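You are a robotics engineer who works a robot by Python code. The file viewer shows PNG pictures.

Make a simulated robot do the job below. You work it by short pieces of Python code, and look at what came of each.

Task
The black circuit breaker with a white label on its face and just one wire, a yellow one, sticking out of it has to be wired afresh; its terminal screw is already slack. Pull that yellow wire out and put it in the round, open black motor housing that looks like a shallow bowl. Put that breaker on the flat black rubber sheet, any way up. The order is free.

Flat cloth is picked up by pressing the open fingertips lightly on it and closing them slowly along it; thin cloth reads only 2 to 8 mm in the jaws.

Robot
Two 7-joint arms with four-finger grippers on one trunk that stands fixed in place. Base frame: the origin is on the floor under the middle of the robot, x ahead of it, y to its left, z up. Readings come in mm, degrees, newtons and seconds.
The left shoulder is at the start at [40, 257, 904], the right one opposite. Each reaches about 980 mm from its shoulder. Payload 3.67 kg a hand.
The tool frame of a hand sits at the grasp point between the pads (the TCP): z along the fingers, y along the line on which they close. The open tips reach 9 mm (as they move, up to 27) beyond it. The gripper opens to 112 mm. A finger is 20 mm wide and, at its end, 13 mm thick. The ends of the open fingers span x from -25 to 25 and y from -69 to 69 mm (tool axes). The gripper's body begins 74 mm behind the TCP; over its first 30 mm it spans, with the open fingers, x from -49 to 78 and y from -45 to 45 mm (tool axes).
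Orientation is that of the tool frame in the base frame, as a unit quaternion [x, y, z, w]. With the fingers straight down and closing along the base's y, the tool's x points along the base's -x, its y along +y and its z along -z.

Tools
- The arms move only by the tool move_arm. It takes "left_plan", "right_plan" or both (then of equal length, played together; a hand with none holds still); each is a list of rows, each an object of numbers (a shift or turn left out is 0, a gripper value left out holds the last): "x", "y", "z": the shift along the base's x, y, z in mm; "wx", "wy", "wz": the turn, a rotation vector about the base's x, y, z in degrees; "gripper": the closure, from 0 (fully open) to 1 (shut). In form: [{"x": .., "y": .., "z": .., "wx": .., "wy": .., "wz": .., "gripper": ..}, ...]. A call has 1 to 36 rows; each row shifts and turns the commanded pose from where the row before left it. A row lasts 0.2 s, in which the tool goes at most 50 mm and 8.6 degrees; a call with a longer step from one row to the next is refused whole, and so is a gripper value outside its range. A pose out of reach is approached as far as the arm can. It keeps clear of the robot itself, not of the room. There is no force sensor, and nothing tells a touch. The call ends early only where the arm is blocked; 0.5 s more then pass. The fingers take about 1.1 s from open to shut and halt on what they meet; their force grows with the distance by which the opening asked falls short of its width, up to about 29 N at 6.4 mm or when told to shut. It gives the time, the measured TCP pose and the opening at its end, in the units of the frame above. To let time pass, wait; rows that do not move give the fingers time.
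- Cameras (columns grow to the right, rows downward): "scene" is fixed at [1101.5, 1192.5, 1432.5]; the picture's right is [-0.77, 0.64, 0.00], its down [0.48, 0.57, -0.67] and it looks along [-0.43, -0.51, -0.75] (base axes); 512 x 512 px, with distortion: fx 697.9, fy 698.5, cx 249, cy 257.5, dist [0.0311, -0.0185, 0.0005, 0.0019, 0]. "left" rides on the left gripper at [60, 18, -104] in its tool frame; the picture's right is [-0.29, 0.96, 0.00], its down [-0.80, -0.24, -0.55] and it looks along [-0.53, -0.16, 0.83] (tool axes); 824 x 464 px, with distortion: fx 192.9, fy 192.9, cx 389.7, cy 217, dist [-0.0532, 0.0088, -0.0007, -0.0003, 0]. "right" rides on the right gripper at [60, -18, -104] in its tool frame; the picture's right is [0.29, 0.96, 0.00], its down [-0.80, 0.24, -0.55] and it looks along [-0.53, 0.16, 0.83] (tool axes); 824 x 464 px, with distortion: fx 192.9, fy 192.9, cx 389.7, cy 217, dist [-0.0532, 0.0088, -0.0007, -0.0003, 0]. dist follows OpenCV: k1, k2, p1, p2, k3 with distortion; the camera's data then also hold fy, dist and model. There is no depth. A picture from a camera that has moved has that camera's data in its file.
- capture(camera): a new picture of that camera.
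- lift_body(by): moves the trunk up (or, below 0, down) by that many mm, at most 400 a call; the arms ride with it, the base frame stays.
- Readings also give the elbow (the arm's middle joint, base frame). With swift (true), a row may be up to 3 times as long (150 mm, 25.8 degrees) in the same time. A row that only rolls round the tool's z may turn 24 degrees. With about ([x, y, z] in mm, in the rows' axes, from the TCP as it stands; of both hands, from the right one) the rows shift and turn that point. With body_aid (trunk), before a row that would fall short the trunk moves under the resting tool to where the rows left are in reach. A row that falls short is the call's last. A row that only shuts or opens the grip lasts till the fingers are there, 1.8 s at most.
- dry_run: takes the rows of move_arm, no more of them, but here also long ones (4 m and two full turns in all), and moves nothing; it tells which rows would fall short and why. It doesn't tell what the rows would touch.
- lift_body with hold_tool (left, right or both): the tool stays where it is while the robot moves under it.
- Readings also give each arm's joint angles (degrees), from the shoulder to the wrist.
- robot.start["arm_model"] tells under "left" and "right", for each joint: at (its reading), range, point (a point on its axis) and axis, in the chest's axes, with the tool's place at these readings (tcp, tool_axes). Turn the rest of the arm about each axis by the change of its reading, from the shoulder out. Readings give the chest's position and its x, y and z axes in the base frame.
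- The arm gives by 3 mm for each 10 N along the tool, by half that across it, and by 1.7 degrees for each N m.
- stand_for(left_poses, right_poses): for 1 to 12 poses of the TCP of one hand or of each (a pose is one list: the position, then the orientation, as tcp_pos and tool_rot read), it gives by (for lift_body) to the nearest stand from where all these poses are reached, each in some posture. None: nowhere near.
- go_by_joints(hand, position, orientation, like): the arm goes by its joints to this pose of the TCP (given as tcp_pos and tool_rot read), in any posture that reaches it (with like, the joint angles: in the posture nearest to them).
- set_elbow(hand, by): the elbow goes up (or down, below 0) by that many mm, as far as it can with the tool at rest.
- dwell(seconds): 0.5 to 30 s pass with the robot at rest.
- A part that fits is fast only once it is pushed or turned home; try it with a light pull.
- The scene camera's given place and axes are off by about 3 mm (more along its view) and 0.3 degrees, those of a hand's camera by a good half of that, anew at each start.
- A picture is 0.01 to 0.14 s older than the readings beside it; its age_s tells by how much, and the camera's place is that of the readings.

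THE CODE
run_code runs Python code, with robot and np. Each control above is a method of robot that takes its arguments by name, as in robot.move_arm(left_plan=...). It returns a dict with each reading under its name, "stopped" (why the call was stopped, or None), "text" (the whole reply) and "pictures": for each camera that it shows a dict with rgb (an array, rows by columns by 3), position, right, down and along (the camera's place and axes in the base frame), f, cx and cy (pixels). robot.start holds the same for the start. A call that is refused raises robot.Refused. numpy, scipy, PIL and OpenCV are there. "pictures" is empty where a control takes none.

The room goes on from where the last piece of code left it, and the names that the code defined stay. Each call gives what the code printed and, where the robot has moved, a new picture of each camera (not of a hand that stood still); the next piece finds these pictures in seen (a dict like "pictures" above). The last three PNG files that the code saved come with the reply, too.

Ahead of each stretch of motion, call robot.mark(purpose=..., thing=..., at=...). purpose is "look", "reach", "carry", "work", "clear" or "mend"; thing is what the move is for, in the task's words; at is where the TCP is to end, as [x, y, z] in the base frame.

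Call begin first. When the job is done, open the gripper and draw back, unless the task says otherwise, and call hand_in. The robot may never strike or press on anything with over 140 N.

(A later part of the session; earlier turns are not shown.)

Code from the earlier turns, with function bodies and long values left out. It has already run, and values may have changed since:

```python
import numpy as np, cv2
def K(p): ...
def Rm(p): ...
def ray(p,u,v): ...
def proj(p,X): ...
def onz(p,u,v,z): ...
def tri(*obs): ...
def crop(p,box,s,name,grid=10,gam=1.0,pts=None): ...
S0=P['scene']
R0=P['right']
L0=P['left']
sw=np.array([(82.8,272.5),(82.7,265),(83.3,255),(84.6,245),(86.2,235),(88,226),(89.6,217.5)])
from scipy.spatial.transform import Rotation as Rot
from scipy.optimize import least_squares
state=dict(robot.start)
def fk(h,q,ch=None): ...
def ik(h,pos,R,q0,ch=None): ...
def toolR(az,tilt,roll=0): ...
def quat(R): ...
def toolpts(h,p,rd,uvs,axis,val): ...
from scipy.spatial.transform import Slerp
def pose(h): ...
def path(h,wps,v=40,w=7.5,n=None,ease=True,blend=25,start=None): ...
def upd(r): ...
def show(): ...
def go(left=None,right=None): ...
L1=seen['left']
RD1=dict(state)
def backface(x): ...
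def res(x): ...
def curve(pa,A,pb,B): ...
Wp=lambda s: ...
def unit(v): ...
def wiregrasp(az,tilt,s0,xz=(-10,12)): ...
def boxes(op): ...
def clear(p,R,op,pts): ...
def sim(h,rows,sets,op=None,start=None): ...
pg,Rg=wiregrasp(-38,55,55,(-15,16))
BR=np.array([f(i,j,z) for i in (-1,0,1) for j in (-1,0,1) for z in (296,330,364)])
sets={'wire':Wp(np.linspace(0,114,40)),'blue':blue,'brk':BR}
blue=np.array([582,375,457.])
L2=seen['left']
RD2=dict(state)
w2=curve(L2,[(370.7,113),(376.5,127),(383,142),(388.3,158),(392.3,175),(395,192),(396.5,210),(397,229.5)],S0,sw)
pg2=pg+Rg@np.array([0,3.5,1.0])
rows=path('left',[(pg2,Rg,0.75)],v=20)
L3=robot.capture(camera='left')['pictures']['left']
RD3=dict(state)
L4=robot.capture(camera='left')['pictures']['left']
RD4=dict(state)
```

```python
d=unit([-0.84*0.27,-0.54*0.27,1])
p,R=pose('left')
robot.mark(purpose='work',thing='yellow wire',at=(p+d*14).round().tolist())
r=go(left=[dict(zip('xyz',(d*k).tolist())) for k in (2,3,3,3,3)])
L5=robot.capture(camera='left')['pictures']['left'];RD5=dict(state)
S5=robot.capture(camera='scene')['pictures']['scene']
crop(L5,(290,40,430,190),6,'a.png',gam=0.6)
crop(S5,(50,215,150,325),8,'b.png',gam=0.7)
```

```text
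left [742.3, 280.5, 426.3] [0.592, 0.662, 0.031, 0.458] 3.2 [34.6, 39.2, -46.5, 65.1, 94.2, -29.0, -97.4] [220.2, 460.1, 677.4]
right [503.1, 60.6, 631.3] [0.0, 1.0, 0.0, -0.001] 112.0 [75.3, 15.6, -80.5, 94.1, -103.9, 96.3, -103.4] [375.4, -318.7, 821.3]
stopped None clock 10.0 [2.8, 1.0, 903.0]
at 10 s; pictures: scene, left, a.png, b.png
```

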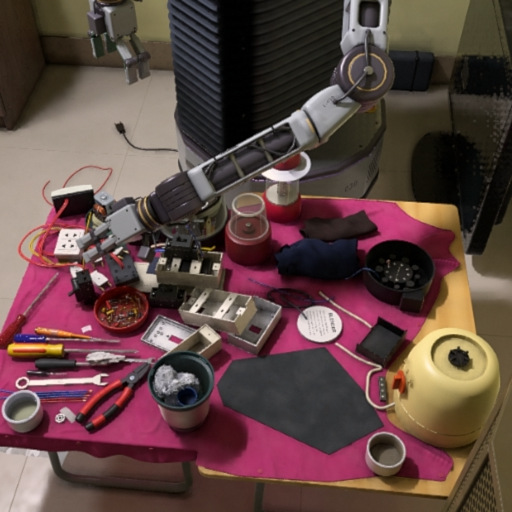

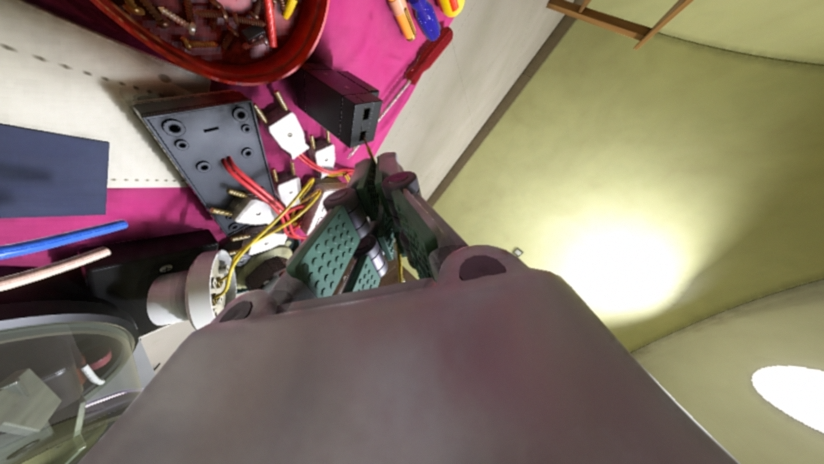

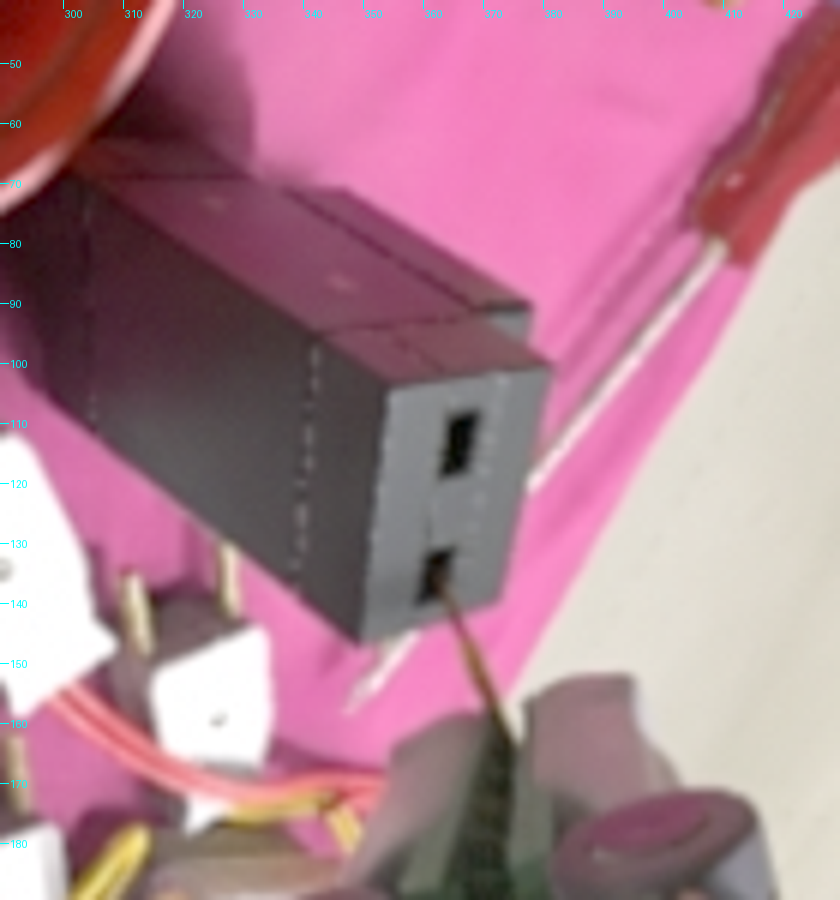

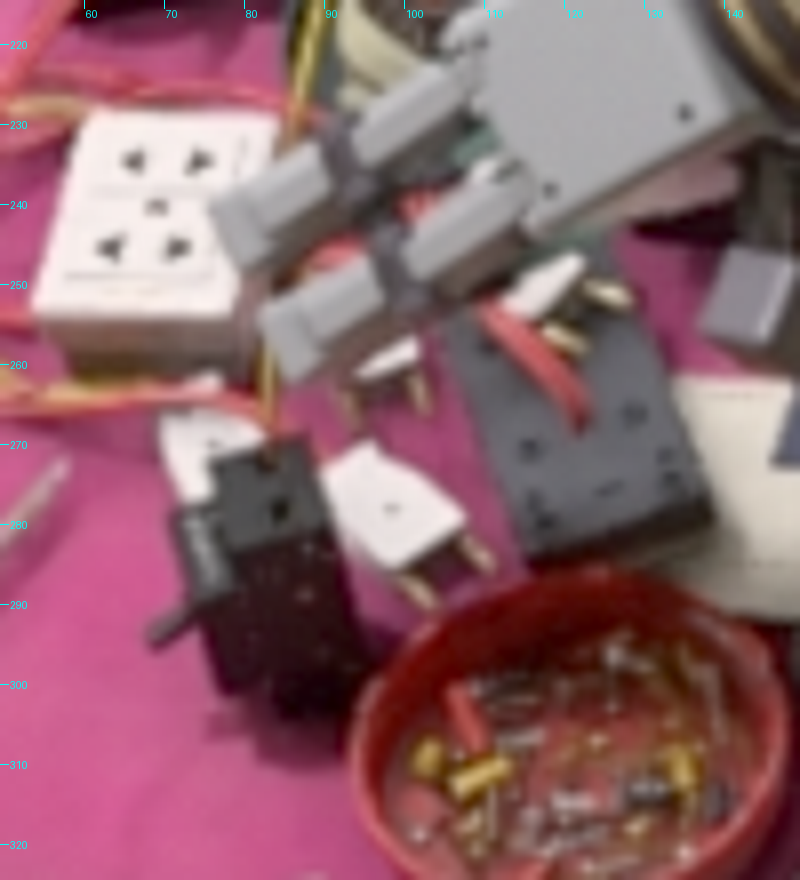

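```python
p4=np.array(RD4['left_tcp_pos']);R4=Rot.from_quat(RD4['left_tool_rot']).as_matrix()
WT=(np.r_[[w2[0]+unit(w2[0]-w2[1])*14],w2]-p4)@R4
print(WT,np.linalg.norm(WT[0]-WT[-1]))
ang=np.degrees(np.arctan2(WT[0,2]-WT[-1,2],WT[0,0]-WT[-1,0]));print(ang)
H=np.array([258,663,330.])
p,R=pose('left');qL=np.array(state['left_joint angles'])
def follow(h,rows,q=None,start=None,every=3):
    p,R=pose(h) if start is None else start
    q=np.array(state[h+'_joint angles']) if q is None else q
    for i,r in enumerate(rows):
        p=p+[r['x'],r['y'],r['z']];R=Rot.from_rotvec([r['wx'],r['wy'],r['wz']],degrees=True).as_matrix()@R
        q,e,e2=ik(h,p,R,q)
        if i%every==0 or i==len(rows)-1: print(i,p.round(0),q.round(0),round(e,1),round(e2,1))
    return q
for az in (-45,-70,-90,-110):
    Rh=toolR(az,-ang)
    print('AZ',az,np.degrees(Rot.from_matrix(Rh@R.T).magnitude()))
    rows=path('left',[(p+unit([-0.84*.45,-.54*.45,1])*30,R),((690,320,540),R),((340,580,490),Rh),((258,655,345),Rh)])
    print(len(rows),robot.dry_run(left_plan=rows[:36])['text'])
    follow('left',rows,every=6)
```

```text
[[ 38.1  -9.5  57. ]
 [ 26.8  -7.6  48.9]
 [ 14.6  -5.5  40.2]
 [  2.1  -2.9  29.4]
 [-10.3  -1.6  18.7]
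 [-23.   -1.7   8.2]
 [-35.1  -3.   -1.2]
 [-47.8  -5.5 -10.8]
 [-61.3  -9.2 -20.1]] 125.7915044979111
37.78788287690661
AZ -45 97.39930740932914
23 every row is in reach
0 [738. 278. 437.] [ 35.  40. -47.  67.  93. -29. -95.] 0.0 0.0
6 [621. 372. 530.] [ 32.  69. -48. 100.  72. -42. -51.] 0.0 0.0
12 [459. 492. 507.] [ 32.  80. -52. 109.  63. -79. -27.] 0.0 0.0
18 [312. 606. 440.] [ 25.  82. -60. 100.  60. -93. -20.] 0.0 0.0
22 [258. 655. 345.] [ 18.  79. -65.  89.  56. -78. -21.] 0.0 0.0
AZ -70 88.08955340678062
22 every row is in reach
0 [738. 278. 437.] [ 35.  40. -47.  67.  93. -29. -95.] 0.0 0.0
6 [615. 375. 529.] [ 31.  70. -48. 101.  72. -41. -56.] 0.0 0.0
12 [439. 506. 504.] [ 29.  85. -54. 115.  56. -75. -37.] 0.0 0.0
18 [293. 623. 408.] [ 18.  86. -64. 107.  44. -79. -30.] 0.0 0.0
21 [258. 655. 345.] [ 14.  83. -68.  99.  40. -70. -29.] 0.0 0.0
AZ -90 84.3028078771407
22 every row is in reach
0 [738. 278. 437.] [ 35.  40. -47.  66.  93. -29. -96.] 0.0 0.0
6 [617. 374. 530.] [ 31.  71. -48. 101.  74. -40. -62.] 0.0 0.0
12 [437. 508. 504.] [ 26.  89. -54. 118.  51. -67. -46.] 0.0 0.0
18 [293. 623. 406.] [ 14.  91. -66. 113.  31. -70. -37.] 0.0 0.0
21 [258. 655. 345.] [ 10.  87. -70. 104.  26. -62. -33.] 0.0 0.0
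AZ -110 84.29408591624816
22 every row is in reach
0 [738. 278. 437.] [ 35.  40. -47.  66.  93. -29. -96.] 0.0 0.0
6 [617. 374. 530.] [ 30.  71. -48. 100.  77. -38. -68.] 0.0 0.0
12 [437. 508. 504.] [ 23.  94. -55. 121.  47. -56. -56.] 0.0 0.0
18 [293. 623. 406.] [ 11.  96. -69. 117.  17. -58. -42.] 0.0 0.0
21 [258. 655. 345.] [  7.  91. -73. 107.  10. -52. -36.] 0.0 0.0
at 10 s; pictures: scene
```

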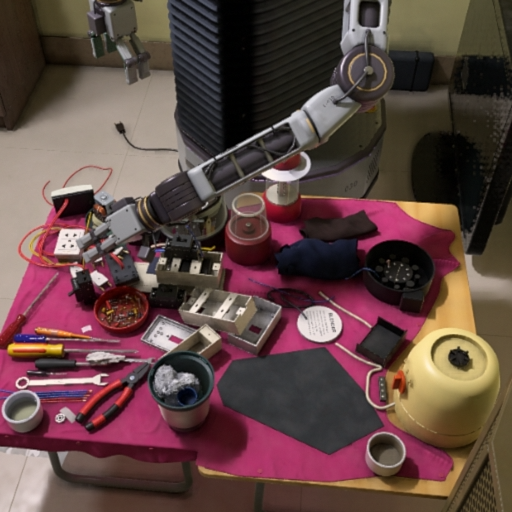

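```python
def camat(p,R):
    Rt=Rot.from_quat(RD5['left_tool_rot']).as_matrix();t=np.array(RD5['left_tcp_pos'])
    c=dict(L5);D=R@Rt.T
    c['position']=p+D@(L5['position']-t)
    for k in ('right','down','along'): c[k]=D@L5[k]
    return c
Rh=toolR(-80,-37.8)
rim=np.array([[258+72*np.cos(a),663+72*np.sin(a),346] for a in np.linspace(0,2*np.pi,9)[:-1]])
for lp in [(335,585,470),(300,575,450),(285,570,460),(300,590,430)]:
    print(lp,proj(camat(np.array(lp,float),Rh),rim).round(0).tolist())
def cyl(c,r,zs): return np.array([[c[0]+r*k*np.cos(a),c[1]+r*k*np.sin(a),z] for a in np.linspace(0,6.28,16) for z in zs for k in (0,.5,1)])
obs={'blue':blue,'jar':cyl((438,393),45,(400,440)),'lantern':cyl((293,340),60,(450,520)),'meter':cyl((493,259),75,(405,)),'blender':cyl((400,900),110,(400,470)),'brk':BR}
p,R=pose('left')
rows=path('left',[(p+unit([-0.84*.4,-.54*.4,1])*45,R),((685,325,530),R),((295,572,455),Rh)],v=42)
sim('left',rows,obs); print(robot.dry_run(left_plan=rows)['text'])
```

```text
(335, 585, 470) [[399.0, 157.0], [381.0, 122.0], [345.0, 114.0], [313.0, 134.0], [300.0, 170.0], [314.0, 203.0], [349.0, 216.0], [386.0, 197.0]]
(300, 575, 450) [[426.0, 139.0], [405.0, 102.0], [364.0, 93.0], [328.0, 115.0], [314.0, 155.0], [330.0, 191.0], [370.0, 205.0], [411.0, 183.0]]
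(285, 570, 460) [[438.0, 137.0], [418.0, 101.0], [378.0, 93.0], [342.0, 114.0], [328.0, 152.0], [344.0, 188.0], [384.0, 201.0], [424.0, 180.0]]
(300, 590, 430) [[427.0, 144.0], [404.0, 103.0], [360.0, 94.0], [320.0, 118.0], [305.0, 161.0], [323.0, 201.0], [366.0, 216.0], [411.0, 193.0]]
[738. 278. 438.] 3 {'blue': 33, 'jar': 114, 'lantern': 189, 'meter': 104, 'blender': 380, 'brk': 39}
[729. 276. 463.] 3 {'blue': 45, 'jar': 124, 'lantern': 190, 'meter': 111, 'blender': 385, 'brk': 65}
[711. 293. 493.] 3 {'blue': 56, 'jar': 134, 'lantern': 193, 'meter': 120, 'blender': 374, 'brk': 102}
[691. 317. 519.] 3 {'blue': 62, 'jar': 141, 'lantern': 200, 'meter': 128, 'blender': 359, 'brk': 137}
[663. 339. 526.] 3 {'blue': 57, 'jar': 133, 'lantern': 197, 'meter': 127, 'blender': 358, 'brk': 164}
[629. 360. 519.] 3 {'blue': 38, 'jar': 114, 'lantern': 183, 'meter': 116, 'blender': 338, 'brk': 189}
[596. 381. 513.] 3 {'blue': 29, 'jar': 86, 'lantern': 165, 'meter': 109, 'blender': 322, 'brk': 211}
[563. 403. 506.] 3 {'blue': 30, 'jar': 64, 'lantern': 144, 'meter': 98, 'blender': 308, 'brk': 235}
[529. 424. 500.] 3 {'blue': 45, 'jar': 55, 'lantern': 120, 'meter': 95, 'blender': 290, 'brk': 264}
[496. 445. 494.] 3 {'blue': 79, 'jar': 30, 'lantern': 95, 'meter': 104, 'blender': 275, 'brk': 297}
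[462. 466. 487.] 3 {'blue': 117, 'jar': 18, 'lantern': 73, 'meter': 123, 'blender': 262, 'brk': 333}
[429. 487. 481.] 3 {'blue': 146, 'jar': 32, 'lantern': 57, 'meter': 150, 'blender': 250, 'brk': 364}
[395. 508. 474.] 3 {'blue': 177, 'jar': 59, 'lantern': 48, 'meter': 177, 'blender': 241, 'brk': 395}
[362. 530. 468.] 3 {'blue': 201, 'jar': 80, 'lantern': 42, 'meter': 183, 'blender': 226, 'brk': 422}
[328. 551. 461.] 3 {'blue': 227, 'jar': 83, 'lantern': 44, 'meter': 196, 'blender': 209, 'brk': 447}
[305. 566. 457.] 3 {'blue': 243, 'jar': 93, 'lantern': 44, 'meter': 206, 'blender': 202, 'brk': 465}
[295. 572. 455.] 3 {'blue': 248, 'jar': 99, 'lantern': 44, 'meter': 209, 'blender': 200, 'brk': 470}
every row is in reach
at 10 s; pictures: scene
```

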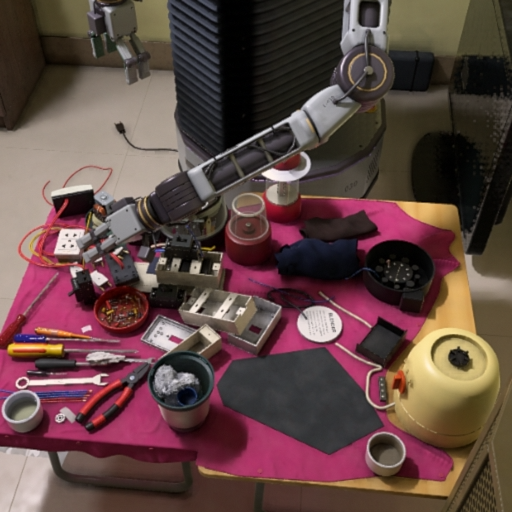

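```python
Rmid=Slerp([0,1],Rot.from_matrix([R,Rh]))([0.52]).as_matrix()[0]
d2=unit([-0.84*.42,-.54*.42,1])
first=[dict(zip('xyz',(d2*k).tolist()),wx=0,wy=0,wz=0) for k in (4,7)]
p1=p+d2*11
rows=first+path('left',[(p+d2*55,R),((685,330,535),R),((480,485,540),Rmid),((290,588,465),Rh)],v=42,start=(p1,R))
sim('left',rows,obs); t=robot.dry_run(left_plan=rows)['text'];print(t)
assert 'every row' in t
robot.mark(purpose='carry',thing='yellow wire',at=[290,588,465])
r=go(left=rows)
```

```text
[741. 280. 430.] 3 {'blue': 31, 'jar': 111, 'lantern': 188, 'meter': 102, 'blender': 378, 'brk': 31}
[739. 278. 436.] 3 {'blue': 33, 'jar': 113, 'lantern': 188, 'meter': 104, 'blender': 380, 'brk': 37}
[735. 276. 448.] 3 {'blue': 38, 'jar': 118, 'lantern': 189, 'meter': 107, 'blender': 383, 'brk': 49}
[725. 275. 473.] 3 {'blue': 51, 'jar': 128, 'lantern': 191, 'meter': 114, 'blender': 388, 'brk': 76}
[708. 295. 502.] 3 {'blue': 60, 'jar': 138, 'lantern': 196, 'meter': 124, 'blender': 375, 'brk': 111}
[689. 322. 526.] 3 {'blue': 68, 'jar': 145, 'lantern': 204, 'meter': 133, 'blender': 357, 'brk': 145}
[661. 348. 536.] 3 {'blue': 62, 'jar': 139, 'lantern': 204, 'meter': 136, 'blender': 353, 'brk': 175}
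[628. 373. 536.] 3 {'blue': 57, 'jar': 123, 'lantern': 194, 'meter': 136, 'blender': 332, 'brk': 207}
[595. 398. 537.] 3 {'blue': 55, 'jar': 104, 'lantern': 179, 'meter': 134, 'blender': 317, 'brk': 234}
[562. 423. 538.] 3 {'blue': 62, 'jar': 96, 'lantern': 161, 'meter': 134, 'blender': 300, 'brk': 262}
[529. 448. 539.] 3 {'blue': 86, 'jar': 88, 'lantern': 141, 'meter': 140, 'blender': 281, 'brk': 294}
[495. 473. 539.] 3 {'blue': 116, 'jar': 77, 'lantern': 126, 'meter': 155, 'blender': 267, 'brk': 329}
[462. 495. 533.] 3 {'blue': 148, 'jar': 71, 'lantern': 109, 'meter': 170, 'blender': 256, 'brk': 363}
[427. 514. 519.] 3 {'blue': 179, 'jar': 73, 'lantern': 89, 'meter': 189, 'blender': 245, 'brk': 393}
[393. 532. 506.] 3 {'blue': 204, 'jar': 91, 'lantern': 77, 'meter': 211, 'blender': 226, 'brk': 419}
[359. 551. 492.] 3 {'blue': 222, 'jar': 110, 'lantern': 71, 'meter': 215, 'blender': 205, 'brk': 443}
[324. 569. 479.] 3 {'blue': 244, 'jar': 108, 'lantern': 68, 'meter': 221, 'blender': 192, 'brk': 464}
[300. 582. 469.] 3 {'blue': 257, 'jar': 113, 'lantern': 65, 'meter': 226, 'blender': 188, 'brk': 479}
[290. 588. 465.] 3 {'blue': 262, 'jar': 117, 'lantern': 63, 'meter': 228, 'blender': 185, 'brk': 484}
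every row is in reach
left [289.4, 587.1, 466.9] [0.608, 0.726, 0.208, -0.245] 3.2 [13.9, 95.1, -59.1, 122.0, 41.6, -80.2, -31.4] [55.2, 609.8, 913.2]
right [503.1, 60.6, 631.4] [0.0, 1.0, 0.0, -0.001] 112.0 [75.2, 15.6, -80.6, 94.0, -104.0, 96.1, -103.6] [374.9, -322.3, 819.6]
stopped None clock 14.2 [3.4, 3.0, 904.0]
at 14 s; pictures: scene, left
```

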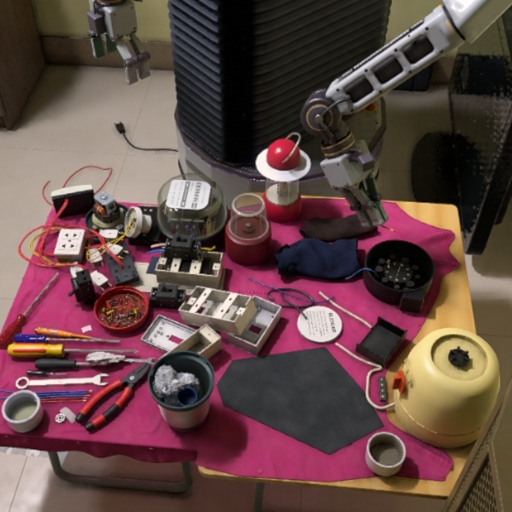

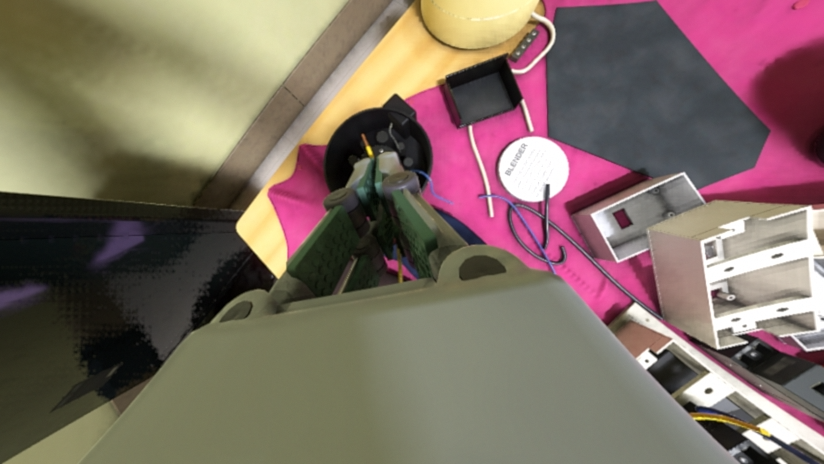

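```python
L6=seen['left'];S6=seen['scene'];RD6=dict(state)
p,R=pose('left')
crop(L6,(310,85,460,225),7,'a.png',gam=0.5,pts=proj(L6,p+WT@R.T))
crop(S6,(335,170,450,320),7,'b.png',gam=0.5,pts=proj(S6,p+WT@R.T))
crop(L0,(365,0,475,85),9,'c.png',gam=0.5)
```

```text
at 14 s; pictures: a.png, b.png, c.png
```

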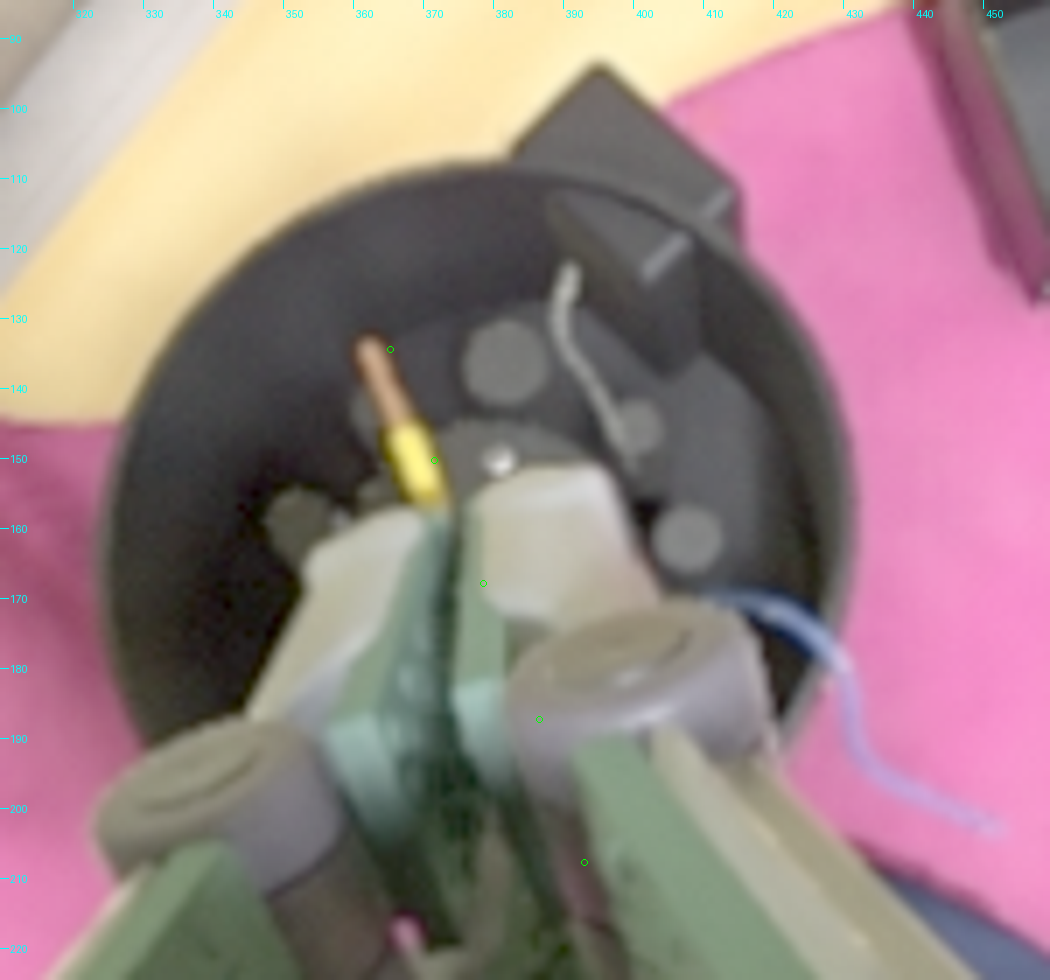

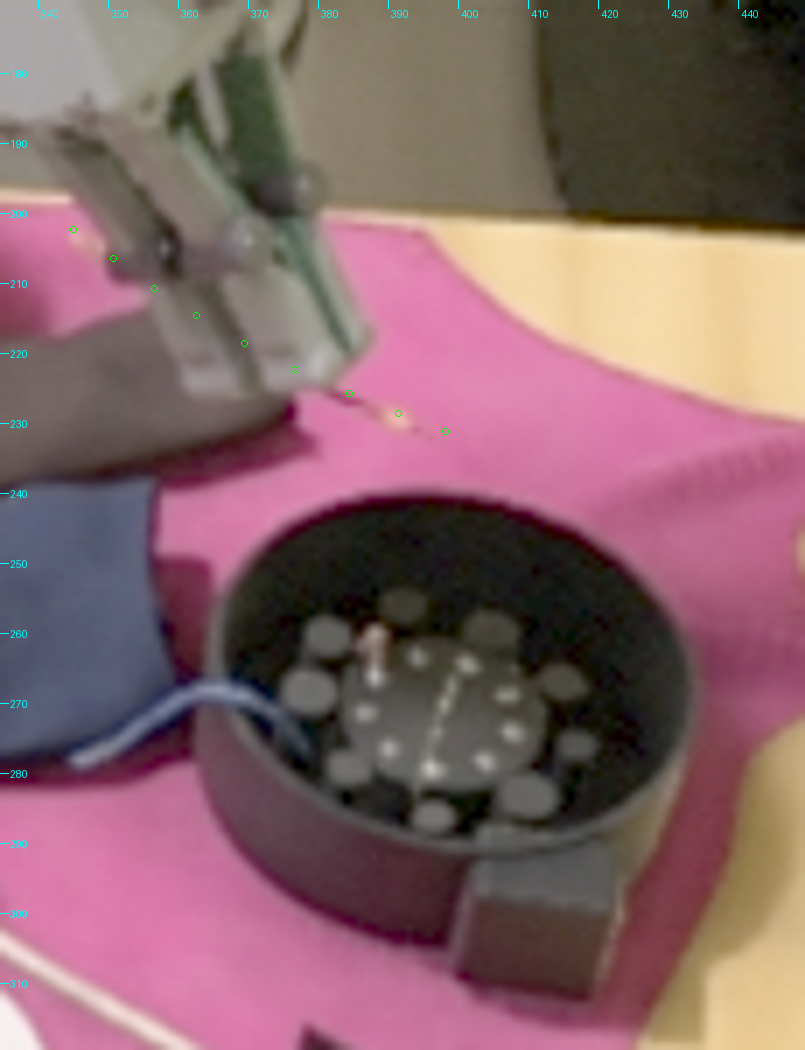

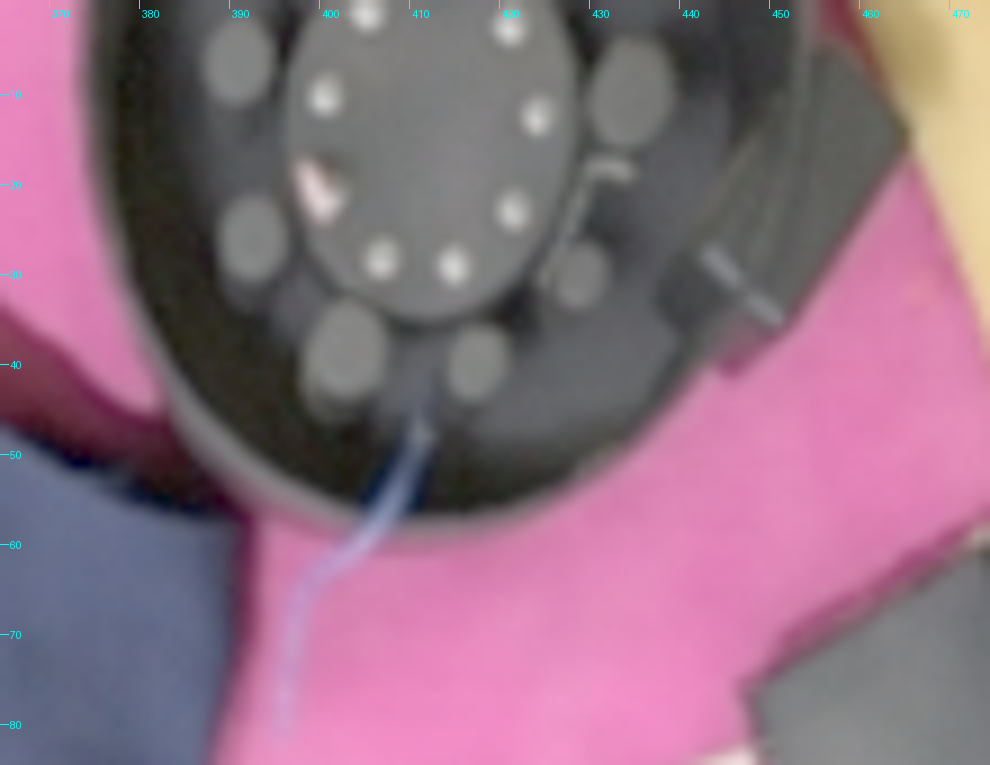

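```python
rimobs=[(L6,[(323.3,166),(327.5,144),(340,125),(358,112),(378,107.5),(421,127),(429.5,143),(432,156),(429.5,172),(421,193),(326,184)]),
 (S6,[(364,264),(368,253),(378,244),(394,239.5),(412,242),(425,250),(433.5,266),(430,280),(405,291.5),(385,288),(371,278)]),
 (L0,[(373,8),(376,28),(383,46),(395,56),(411,60),(425,57),(455,8)])]
def rr(x):
    return np.array([np.linalg.norm(onz(c,u,v,x[2])[:2]-x[:2])-x[3] for c,U in rimobs for u,v in U])
s2=least_squares(rr,[258,663,345,72]);print(s2.x,s2.fun)
print('post big',tri((L6,382,136.3),(S6,409.8,283.3),(L0,434.8,9.8)))
print('post sm',tri((L6,400,145.5),(S6,396.3,286.2),(L0,428.7,30)))
print('post3',tri((L6,407.8,161.5),(S6,384.5,279),(L0,417.5,39.7)))
print('rivet',tri((L6,381,150.3),(S6,403.8,278.4),(L0,424.3,12.5)))
print('grey wire top',tri((L6,391,122.5),(S6,400,263.5),(L0,434.5,19)),tri((L6,391,122.5),(L0,434.5,19)))
print('grey wire mid',tri((L6,389.5,131),(L0,430.5,18)),'low',tri((L6,400,151),(L0,425,30)))
print('pink',tri((S6,388,260),(L0,400.5,22)),tri((S6,388,260),(L0,398,18)))
print('block',tri((L6,395.3,93.5),(S6,420.5,298.5),(L0,465.3,15)),tri((L6,415,111.5),(S6,402,297),(L0,451.5,35.5)), tri((L6,401,125),(L0,442.5,27.5)))
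for uv in [(387.5,113),(401,125),(408,118)]: print(onz(L6,*uv,335))
for uv in [(388,260),(398,272),(379,268),(381,260),(392,256),(404.5,259.5),(415,267),(417,276)]: print(uv,onz(S6,*uv,318))
print('tip copper',tri((L6,362,133),(S6,397,232)), p+R@WT[0])
print('floor',[onz(L6,*uv,299) for uv in [(418.5,150),(417,165),(410,136),(380,127.5)]])
```

```text
[252.6 660.7 344.5  73.2] [ 1.3  2.9  3.8  4.7  3.8  1.2  0.3 -0.3 -2.4 -1.8  0.8  0.4 -3.9 -4.8 -3.1 -1.3 -2.3 -4.5 -3.9 -0.9  0.9  0.4  3.1  3.1  5.7  3.2  0.2 -1.7 -5. ]
post big (array([260.5, 700. , 327.9]), [4.1, 1.9, 4.3])
post sm (array([284.3, 685.2, 323. ]), [4.4, 1.6, 4.7])
post3 (array([293.5, 659.7, 329. ]), [3.8, 1.2, 4.2])
rivet (array([257.4, 681.6, 324.1]), [4.1, 1.7, 4.3])
grey wire top (array([283.9, 681.9, 391.2]), [4.2, 2.6, 3.6]) (array([286.5, 673.1, 414.6]), [0.7, 0.7])
grey wire mid (array([283. , 668.8, 407.8]), [0.1, 0.1]) low (array([287.4, 666.4, 361.6]), [0.1, 0.1])
pink (array([257.7, 631.8, 335.9]), [2.0, 2.0]) (array([250.5, 628.6, 328.2]), [0.5, 0.5])
block (array([285.7, 747.2, 345. ]), [4.5, 2.8, 4.2]) (array([308.3, 720.1, 341.5]), [4.5, 2.9, 4.7]) (array([292.1, 696. , 365.6]), [1.0, 1.0])
[271.3 733.3 335. ]
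[288.7 713.2 335. ]
[298.8 721.6 335. ]
(388, 260) [242.1 623.7 318. ]
(398, 272) [251. 660. 318.]
(379, 268) [273.3 627.  318. ]
(381, 260) [253.5 614.2 318. ]
(392, 256) [227.1 621.4 318. ]
(404.5, 259.5) [214.1 645.1 318. ]
(415, 267) [213.1 673.5 318. ]
(417, 276) [228.9 692.7 318. ]
tip copper (array([268.5, 649.7, 444.1]), [2.6, 2.6]) [268.8 649.4 444.8]
floor [array([309.6, 689.8, 299. ]), array([305.7, 667. , 299. ]), array([298.4, 713.4, 299. ]), array([252.6, 734. , 299. ])]
at 14 s; pictures: none, as the robot has not moved
```

```python
crop(L6,(440,0,790,260),3,'a.png',gam=0.7,grid=20)
crop(S6,(200,270,420,470),5,'b.png',gam=0.7,grid=20)
crop(L0,(380,50,540,220),6,'c.png',gam=0.7)
```

```text
at 14 s; pictures: a.png, b.png, c.png
```

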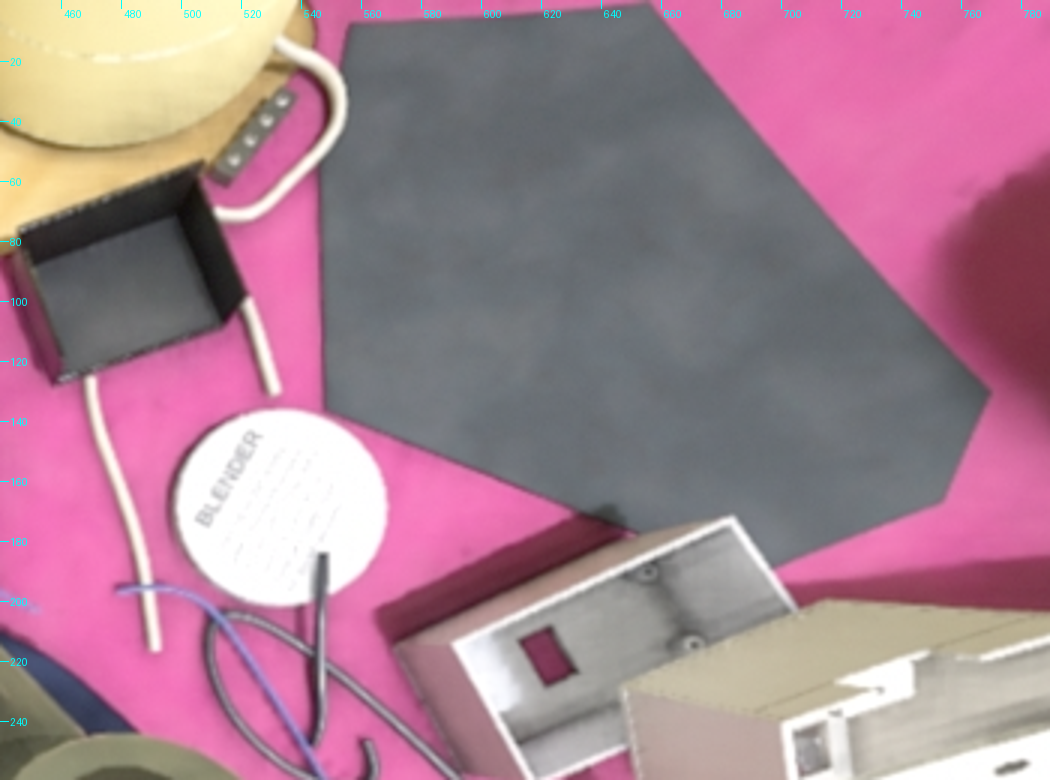

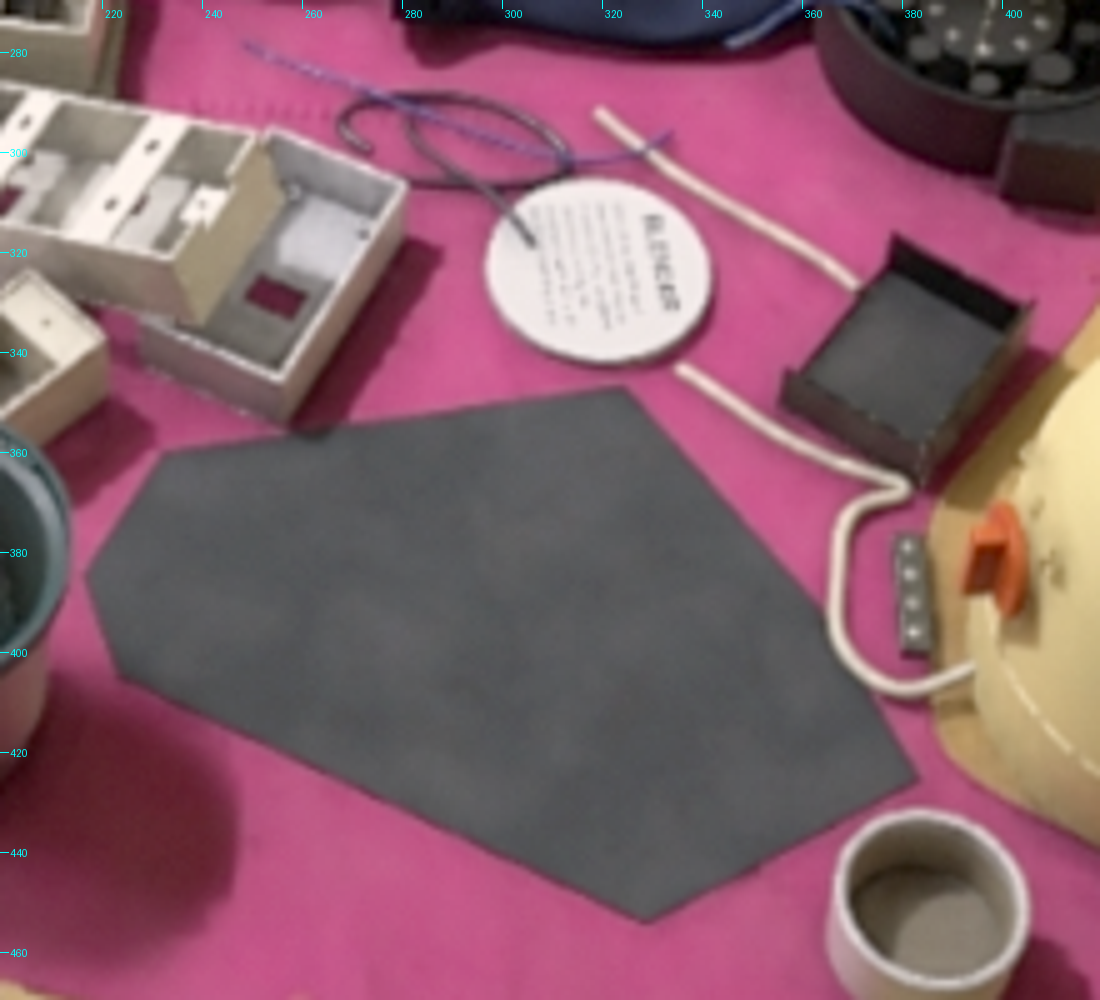

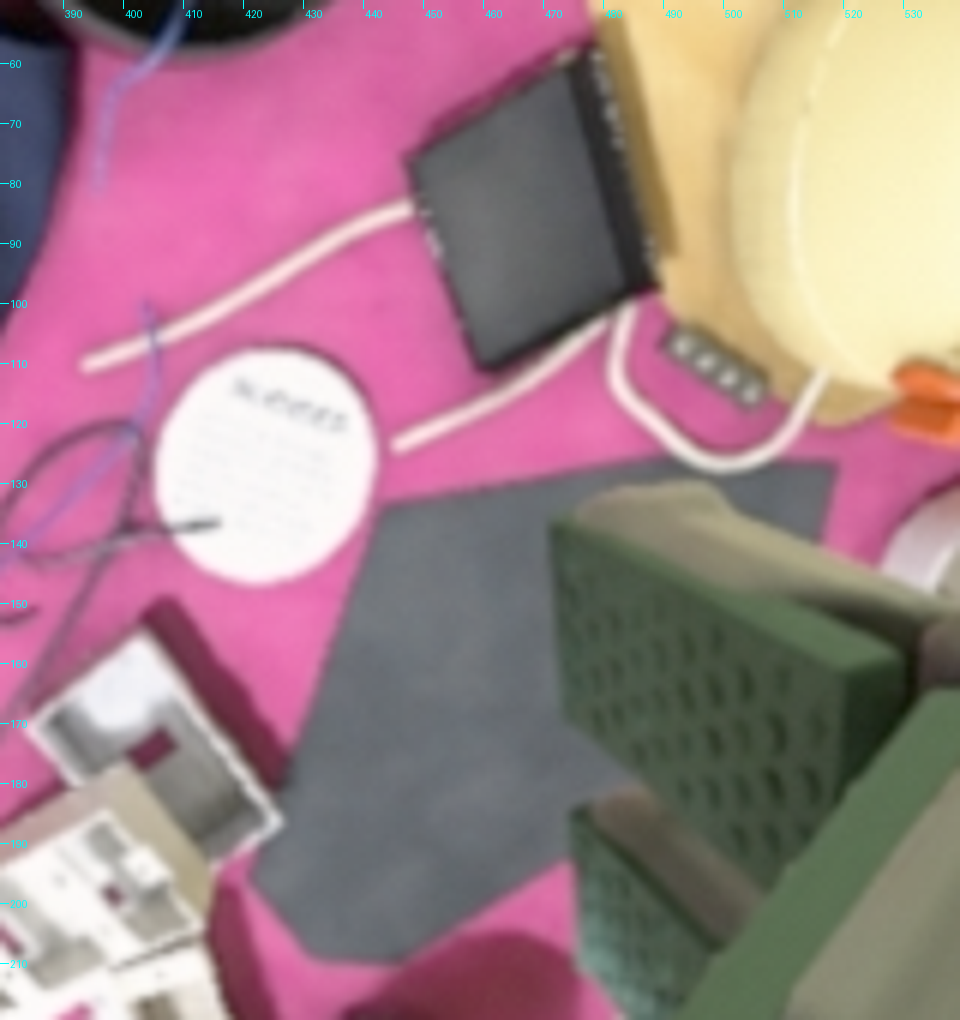

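```python
cams={'S':S6,'L0':L0,'L1':L1,'L2':L2,'L3':L3,'L5':L5,'L6':L6,'R':R0}
PT={
'sh1':{'S':(324.5,346.7),'L0':(442.3,133.7),'L6':(548.3,136.7)},
'sh2':{'S':(383.2,425),'L0':(519.3,126.5),'L6':(556,8.5)},
'sh3':{'S':(328.8,454.2),'L6':(655.5,0.5)},
'sh4':{'S':(223,404.2),'L0':(446,210),'L6':(769.7,130.3)},
'sh5':{'S':(216.5,384.7),'L0':(431,209.3),'L6':(754,166.5)},
'cord1':{'S':(318.5,291.3),'L0':(392.7,110.8),'L6':(491.2,216.7)},
'cord2':{'S':(334.7,342.7),'L0':(444.6,124.2),'L6':(531,131.3)},
'blk':{'S':(306.3,318.7),'L0':(416,136.5),'L6':(547.2,183.7)},
'st1':{'S':(381,379),'L0':(493.3,107),'L6':(517.5,53.2)},
'st4':{'S':(382.3,395.8),'L0':(504.7,114.8),'L6':(534.2,33)},
'box1':{'S':(280.5,306.3),'L0':(404,155.3),'L6':(591,214.3)},
'box2':{'S':(255.7,345),'L0':(426.5,186.3),'L6':(684.3,171.7)},
'post1':{'L6':(382,136.3),'S':(409.8,283.3),'L0':(434.8,9.8)},
'post2':{'L6':(400,145.5),'S':(396.3,286.2),'L0':(428.7,30)},
'post3':{'L6':(407.8,161.5),'S':(384.5,279),'L0':(417.5,39.7)},
'rivet':{'L6':(381,150.3),'S':(403.8,278.4),'L0':(424.3,12.5)},
'blockA':{'L6':(395.3,93.5),'S':(421.5,298.5),'L0':(465.3,15)},
'bluetip':{'L6':(452.5,203),'S':(345,278.5),'L0':(395.7,81.5)},
'c1':{'S':(87,269),'L1':(369.3,135.5),'L2':(361.3,119.7),'L3':(358.3,159),'L5':(349.3,147)},
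'c2':{'S':(91,280),'L1':(393.3,126.7),'L2':(366,81.2),'L3':(364.5,117.3),'L5':(354,104)},
'c3':{'S':(78,283.5),'L1':(398.3,140.5),'L2':(387.7,79.7),'L3':(391.5,111.7),'L5':(381.5,100.5)},
'c4':{'S':(75,272.5),'L1':(375.5,148.3),'L2':(379.7,115.3),'L3':(381.3,150),'L5':(372.5,139.5)},
'hole2':{'S':(84.2,278.2),'L1':(390.2,136),'L2':(375.2,90.5),'L3':(376,125.3),'L5':(366,113.5),'L0':(342.3,263)},
'plug':{'S':(98.5,278.2),'L1':(346,96.3),'L2':(308,111.3),'L3':(294.7,144.3)},
'plug2':{'S':(76,270),'L1':(333.5,128.3),'L2':(336.5,138.3),'L3':(331,167.5),'L5':(325.8,159.3)},
'sd':{'S':(57.5,272.5),'L1':(339,144.5),'L2':(355.7,137.3),'L0':(324,260.5),'R':(403.5,245),'L5':(347.3,158)},
'paper':{'S':(86.6,328.3),'L1':(431,96),'L0':(365,254.5),'R':(448,259.5)},
'wtip':{'S':(89.6,217.5),'L1':(324.3,203.3),'L2':(397,229.5)},
}
def adj(c,x,y=None):
    c=dict(c);R=Rm(c)
    pos=np.array(c['position'])+R.T@x[:3]; R=Rot.from_rotvec(np.radians(x[3:])).as_matrix()@R
    if y is not None:
        pos=pos+y[:3]; R=R@Rot.from_rotvec(np.radians(y[3:])).as_matrix()
    c['position']=pos;c['right'],c['down'],c['along']=R;return c
Ls=[k for k in cams if k[0]=='L'];names=list(PT)
X0=np.array([tri(*[(cams[k],*uv) for k,uv in PT[n].items()])[0] for n in names])
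def unpack(x):
    C={'S':adj(cams['S'],x[:6]),'R':adj(cams['R'],x[12:18])}
    for i,k in enumerate(Ls): C[k]=adj(cams[k],x[6:12],x[18+6*i:24+6*i])
    m=18+6*len(Ls); return C,x[m:m+4],x[m+4:].reshape(-1,3)
rimk=[('L6',rimobs[0][1]),('S',rimobs[1][1]),('L0',rimobs[2][1])]
def bres(x):
    C,rm,X=unpack(x);out=[]
    for k in cams:
        idx=[i for i,n in enumerate(names) if k in PT[n]]
        e=proj(C[k],X[idx])-np.array([PT[names[i]][k] for i in idx]); out.append(e.ravel()/0.5)
    out.append(np.array([np.linalg.norm(onz(C[k],u,v,rm[2])[:2]-rm[:2])-rm[3] for k,U in rimk for u,v in U])/1.5)
    out+= [x[:6]/[3,3,6,.3,.3,.3],x[6:12]/[2,2,3,.25,.25,.25],x[12:18]/[2,2,3,.4,.4,.4]]
    for i in range(len(Ls)): out.append(x[18+6*i:24+6*i]/[.8,.8,.8,.25,.25,.25])
    return np.concatenate(out)
x0=np.r_[np.zeros(18+6*len(Ls)),[253,661,345,73],X0.ravel()]
sb=least_squares(bres,x0,loss='soft_l1',max_nfev=25)
np.set_printoptions(precision=2)
CA_,rm,X=unpack(sb.x);print(np.sqrt((sb.fun**2).mean()),sb.x[:18+6*len(Ls)].reshape(-1,6),rm)
np.set_printoptions(precision=1)
XB=dict(zip(names,X))
for n in names: print(n,XB[n])
xS=sb.x[:6];xL=sb.x[6:12]
```

```text
0.5555054705419279 [[ 0.7  -1.22  3.62 -0.11  0.06  0.04]
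 [ 3.17  1.73  0.95  0.07 -0.06  0.02]
 [ 0.54  0.41  0.28  0.18 -0.15 -0.12]
 [-0.16  0.1   0.56 -0.15  0.07  0.04]
 [-0.34  0.08  0.87  0.02 -0.   -0.08]
 [ 0.27 -0.26 -0.06  0.01  0.02  0.1 ]
 [-0.14  0.33 -0.16  0.04 -0.06  0.01]
 [ 0.01 -0.5  -0.28  0.04  0.   -0.17]
 [ 0.47  0.13 -0.93 -0.   -0.23 -0.03]] [256.54 658.84 350.86  71.18]
sh1 [489.3 684.4 301.3]
sh2 [524.6 873.5 301.2]
sh3 [638.4 851.8 301.7]
sh4 [718.8 659.1 302.1]
sh5 [702.9 618.5 302.3]
cord1 [403.6 579.6 304.6]
cord2 [467.4 692.9 303.5]
blk [474.9 618.  311. ]
st1 [461.3 807.9 308. ]
st4 [486.2 834.1 308.9]
box1 [505.7 574.6 333.6]
box2 [603.7 614.8 334.5]
post1 [264.  698.5 333.6]
post2 [287.7 683.9 329.1]
post3 [296.9 658.6 335.5]
rivet [261.2 680.3 330.3]
blockA [288.1 745.9 348.9]
bluetip [350.4 600.6 325. ]
c1 [761.1 275.4 370.7]
c2 [770.6 305.  369.7]
c3 [795.3 297.5 370.4]
c4 [785.3 267.7 370.7]
hole2 [779.6 294.5 370.7]
plug [739.3 265.8 314.9]
plug2 [764.1 216.  314.9]
sd [796.2 193.9 311.5]
paper [822.4 351.4 304.2]
wtip [716.8 240.5 459.4]
at 14 s; pictures: none, as the robot has not moved
```

```python
AL=lambda c:adj(c,xL); AS=lambda c:adj(c,xS)
C=CA_
print('grey top',tri((C['L6'],391,122.5),(C['S'],400,263.5),(C['L0'],434.5,19)))
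gw=curve(C['L6'],[(391,122.5),(389.5,131),(394,140),(400,151)],C['S'],[(400,263.5),(398,270),(396,277),(394,284)])
print('pink',tri((C['S'],388,260),(C['L0'],400.5,22)))
print('floor',[(np.linalg.norm(onz(C['L6'],*uv,305)[:2]-rm[:2])).round(1) for uv in [(418.5,150),(417,165),(410,136),(380,127.5)]])
print('inner rim',[(np.linalg.norm(onz(C['L6'],*uv,351)[:2]-rm[:2])).round(1) for uv in [(325.7,166),(378,110),(429.3,156),(341,127)]])
p,R=pose('left')
ct=tri((C['L6'],362,133),(C['S'],397.5,232));print('copper',ct,(ct[0]-p)@R)
print('insul end',(tri((C['L6'],367,145.5),(C['S'],392.7,230))[0]-p)@R)
print('top tip',(XB['wtip']-p4)@R4,(XB['wtip']-np.array(RD3['left_tcp_pos']))@Rot.from_quat(RD3['left_tool_rot']).as_matrix())
top=p+R@((XB['wtip']-p4)@R4); print(proj(C['S'],top))
crop(S6,(335,190,410,245),13,'b.png',gam=0.8,grid=5,pts=proj(C['S'],[top,ct[0]]))
```

```text
grey top (array([287.1, 680.6, 395.8]), [0.8, 0.9, 0.7])
(391, 122.5) [400.  263.5] (array([286.9, 680.2, 395.6]), [0.8, 0.8])
(389.5, 131) [399.7 264.4] (array([282.8, 676.7, 386.4]), [0.0, 0.0])
(394, 140) [397.4 272.2] (array([284.2, 676.6, 363.8]), [0.0, 0.0])
(400, 151) [394.  283.9] (array([286.8, 676.7, 329. ]), [0.3, 0.3])
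pink (array([264.7, 634. , 349.4]), [1.5, 1.5])
floor [np.float64(60.9), np.float64(51.7), np.float64(65.7), np.float64(68.3)]
inner rim [np.float64(67.5), np.float64(67.4), np.float64(67.7), np.float64(68.0)]
copper (array([270.3, 646.7, 446.8]), [0.1, 0.1]) [37.  -8.5 53.7]
insul end [28.4 -7.2 47.7]
top tip [-62.7  -6.3 -23.4] [-62.6  -7.5 -24.1]
[[343.7 203.6]]
at 14 s; pictures: b.png
```

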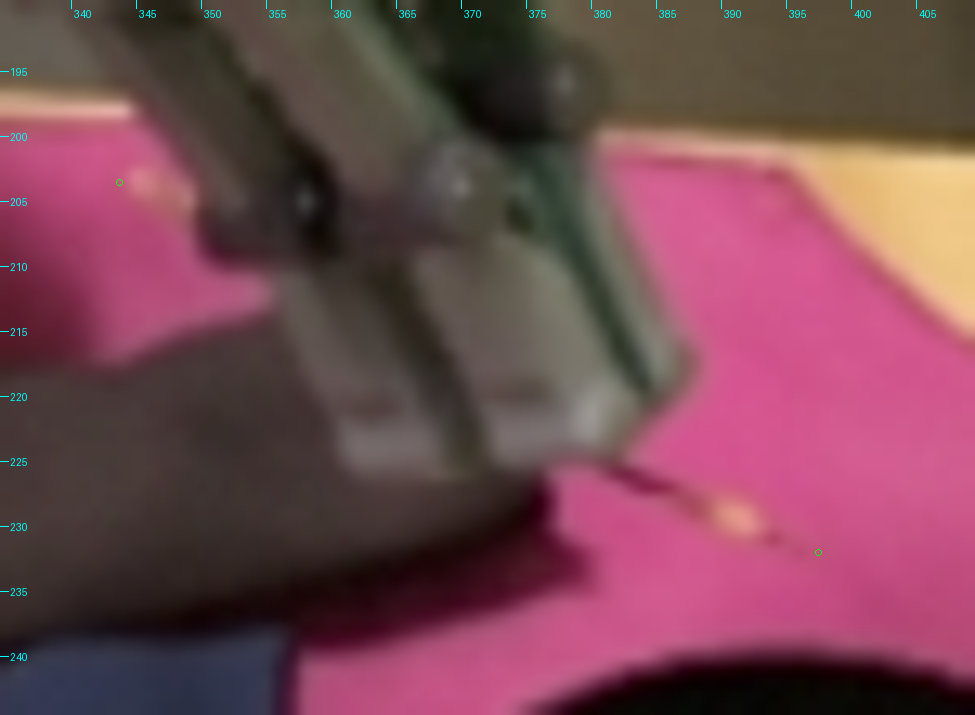

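```python
A_=np.array([37,-8.5,53.7]);B_=np.array([-62,-7,-23.]);M_=(A_+B_)/2
Rh=toolR(-47,-37.8); lat=Rh[:,1]
print(Rh@(A_-B_))
Cc=np.array([256.5,659,0])
pf=Cc+[0,0,347.5]-8.5*lat-Rh@M_
print(pf,pf+Rh@A_,pf+Rh@B_)
ring=np.array([[256.5+70*np.cos(a),659+70*np.sin(a),351] for a in np.linspace(0,6.28,60)])
ob2={'grey':np.r_[gw],'stub':np.array([[263,633,348.]]),'bluew':np.array([[318,625,356.],[305,637,345]]),'rim':ring,'lantern':obs['lantern']}
rows=path('left',[(pf+[0,-4,75],Rh),(pf+[0,0,22],Rh)],v=32)
sim('left',rows,ob2); print(clear(pf,Rh,3,gw),clear(pf,Rh,14,gw),clear(pf,Rh,14,ob2['stub']))
t=robot.dry_run(left_plan=rows+[{'z':-22}])['text'];print(t)
```

```text
[-86.5  90.6   0.1]
[255.6 658.8 367.3] [207.  698.5 347.5] [293.5 607.9 347.5]
[287. 591. 465.] 3 {'grey': 82, 'stub': 95, 'bluew': 82, 'rim': 78, 'lantern': 66}
[283. 600. 462.] 3 {'grey': 73, 'stub': 87, 'bluew': 76, 'rim': 74, 'lantern': 70}
[276. 614. 457.] 3 {'grey': 60, 'stub': 77, 'bluew': 71, 'rim': 71, 'lantern': 80}
[269. 627. 452.] 3 {'grey': 49, 'stub': 69, 'bluew': 69, 'rim': 71, 'lantern': 93}
[263. 640. 448.] 3 {'grey': 38, 'stub': 63, 'bluew': 72, 'rim': 72, 'lantern': 107}
[258. 651. 438.] 3 {'grey': 26, 'stub': 55, 'bluew': 69, 'rim': 70, 'lantern': 119}
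[256. 657. 417.] 3 {'grey': 19, 'stub': 38, 'bluew': 58, 'rim': 60, 'lantern': 116}
[256. 658. 398.] 3 {'grey': 13, 'stub': 24, 'bluew': 47, 'rim': 44, 'lantern': 111}
[256. 659. 389.] 3 {'grey': 7, 'stub': 19, 'bluew': 42, 'rim': 37, 'lantern': 108}
0.0 0.0 5.7212478423049475
every row is in reach
at 14 s; pictures: scene
```

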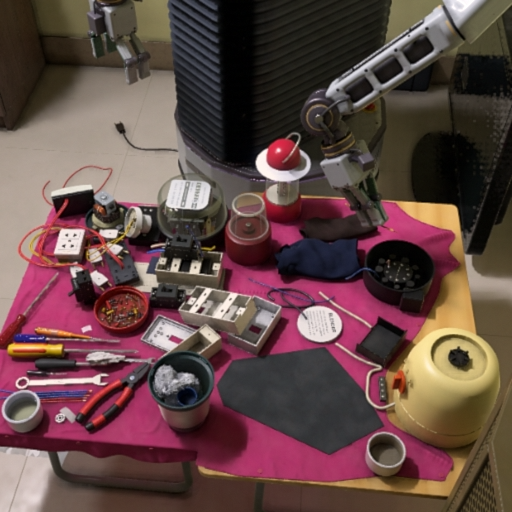

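```python
print((gw-pf)@Rh)
robot.mark(purpose='carry',thing='yellow wire',at=pf.round().tolist())
r=go(left=rows)
L7=AL(robot.capture(camera='left')['pictures']['left']);S7=AS(robot.capture(camera='scene')['pictures']['scene']);RD7=dict(state)
p,R=pose('left'); ends=p+np.array([A_,B_])@R.T;print(ends, ends.mean(0))
rin=np.array([[256.5+67.6*np.cos(a),659+67.6*np.sin(a),351] for a in np.linspace(0,6.28,24)])
crop(L7,(260,70,500,310),4,'a.png',gam=0.5,pts=np.r_[proj(L7,ends),proj(L7,rin)])
crop(S7,(335,190,450,320),8,'b.png',gam=0.6,pts=np.r_[proj(S7,ends),proj(S7,rin)])
```

```text
[[ 12.8  37.4 -25.9]
 [  7.4  32.1 -18.4]
 [ -7.3  33.   -1.2]
 [-29.9  35.   25.2]]
left [256.5, 658.8, 388.7] [0.379, 0.866, 0.129, -0.298] 3.2 [13.3, 85.2, -59.4, 97.1, 57.2, -79.6, -22.0] [70.3, 601.2, 854.4]
right [503.1, 60.6, 631.4] [0.0, 1.0, 0.0, -0.001] 112.0 [75.2, 15.7, -80.6, 94.0, -104.0, 96.1, -103.6] [374.9, -322.3, 819.6]
stopped None clock 16.3 [3.5, 3.2, 904.0]
[[208.  698.6 369.1]
 [294.1 607.7 368.8]] [251.1 653.2 368.9]
at 16 s; pictures: scene, left, a.png, b.png
```

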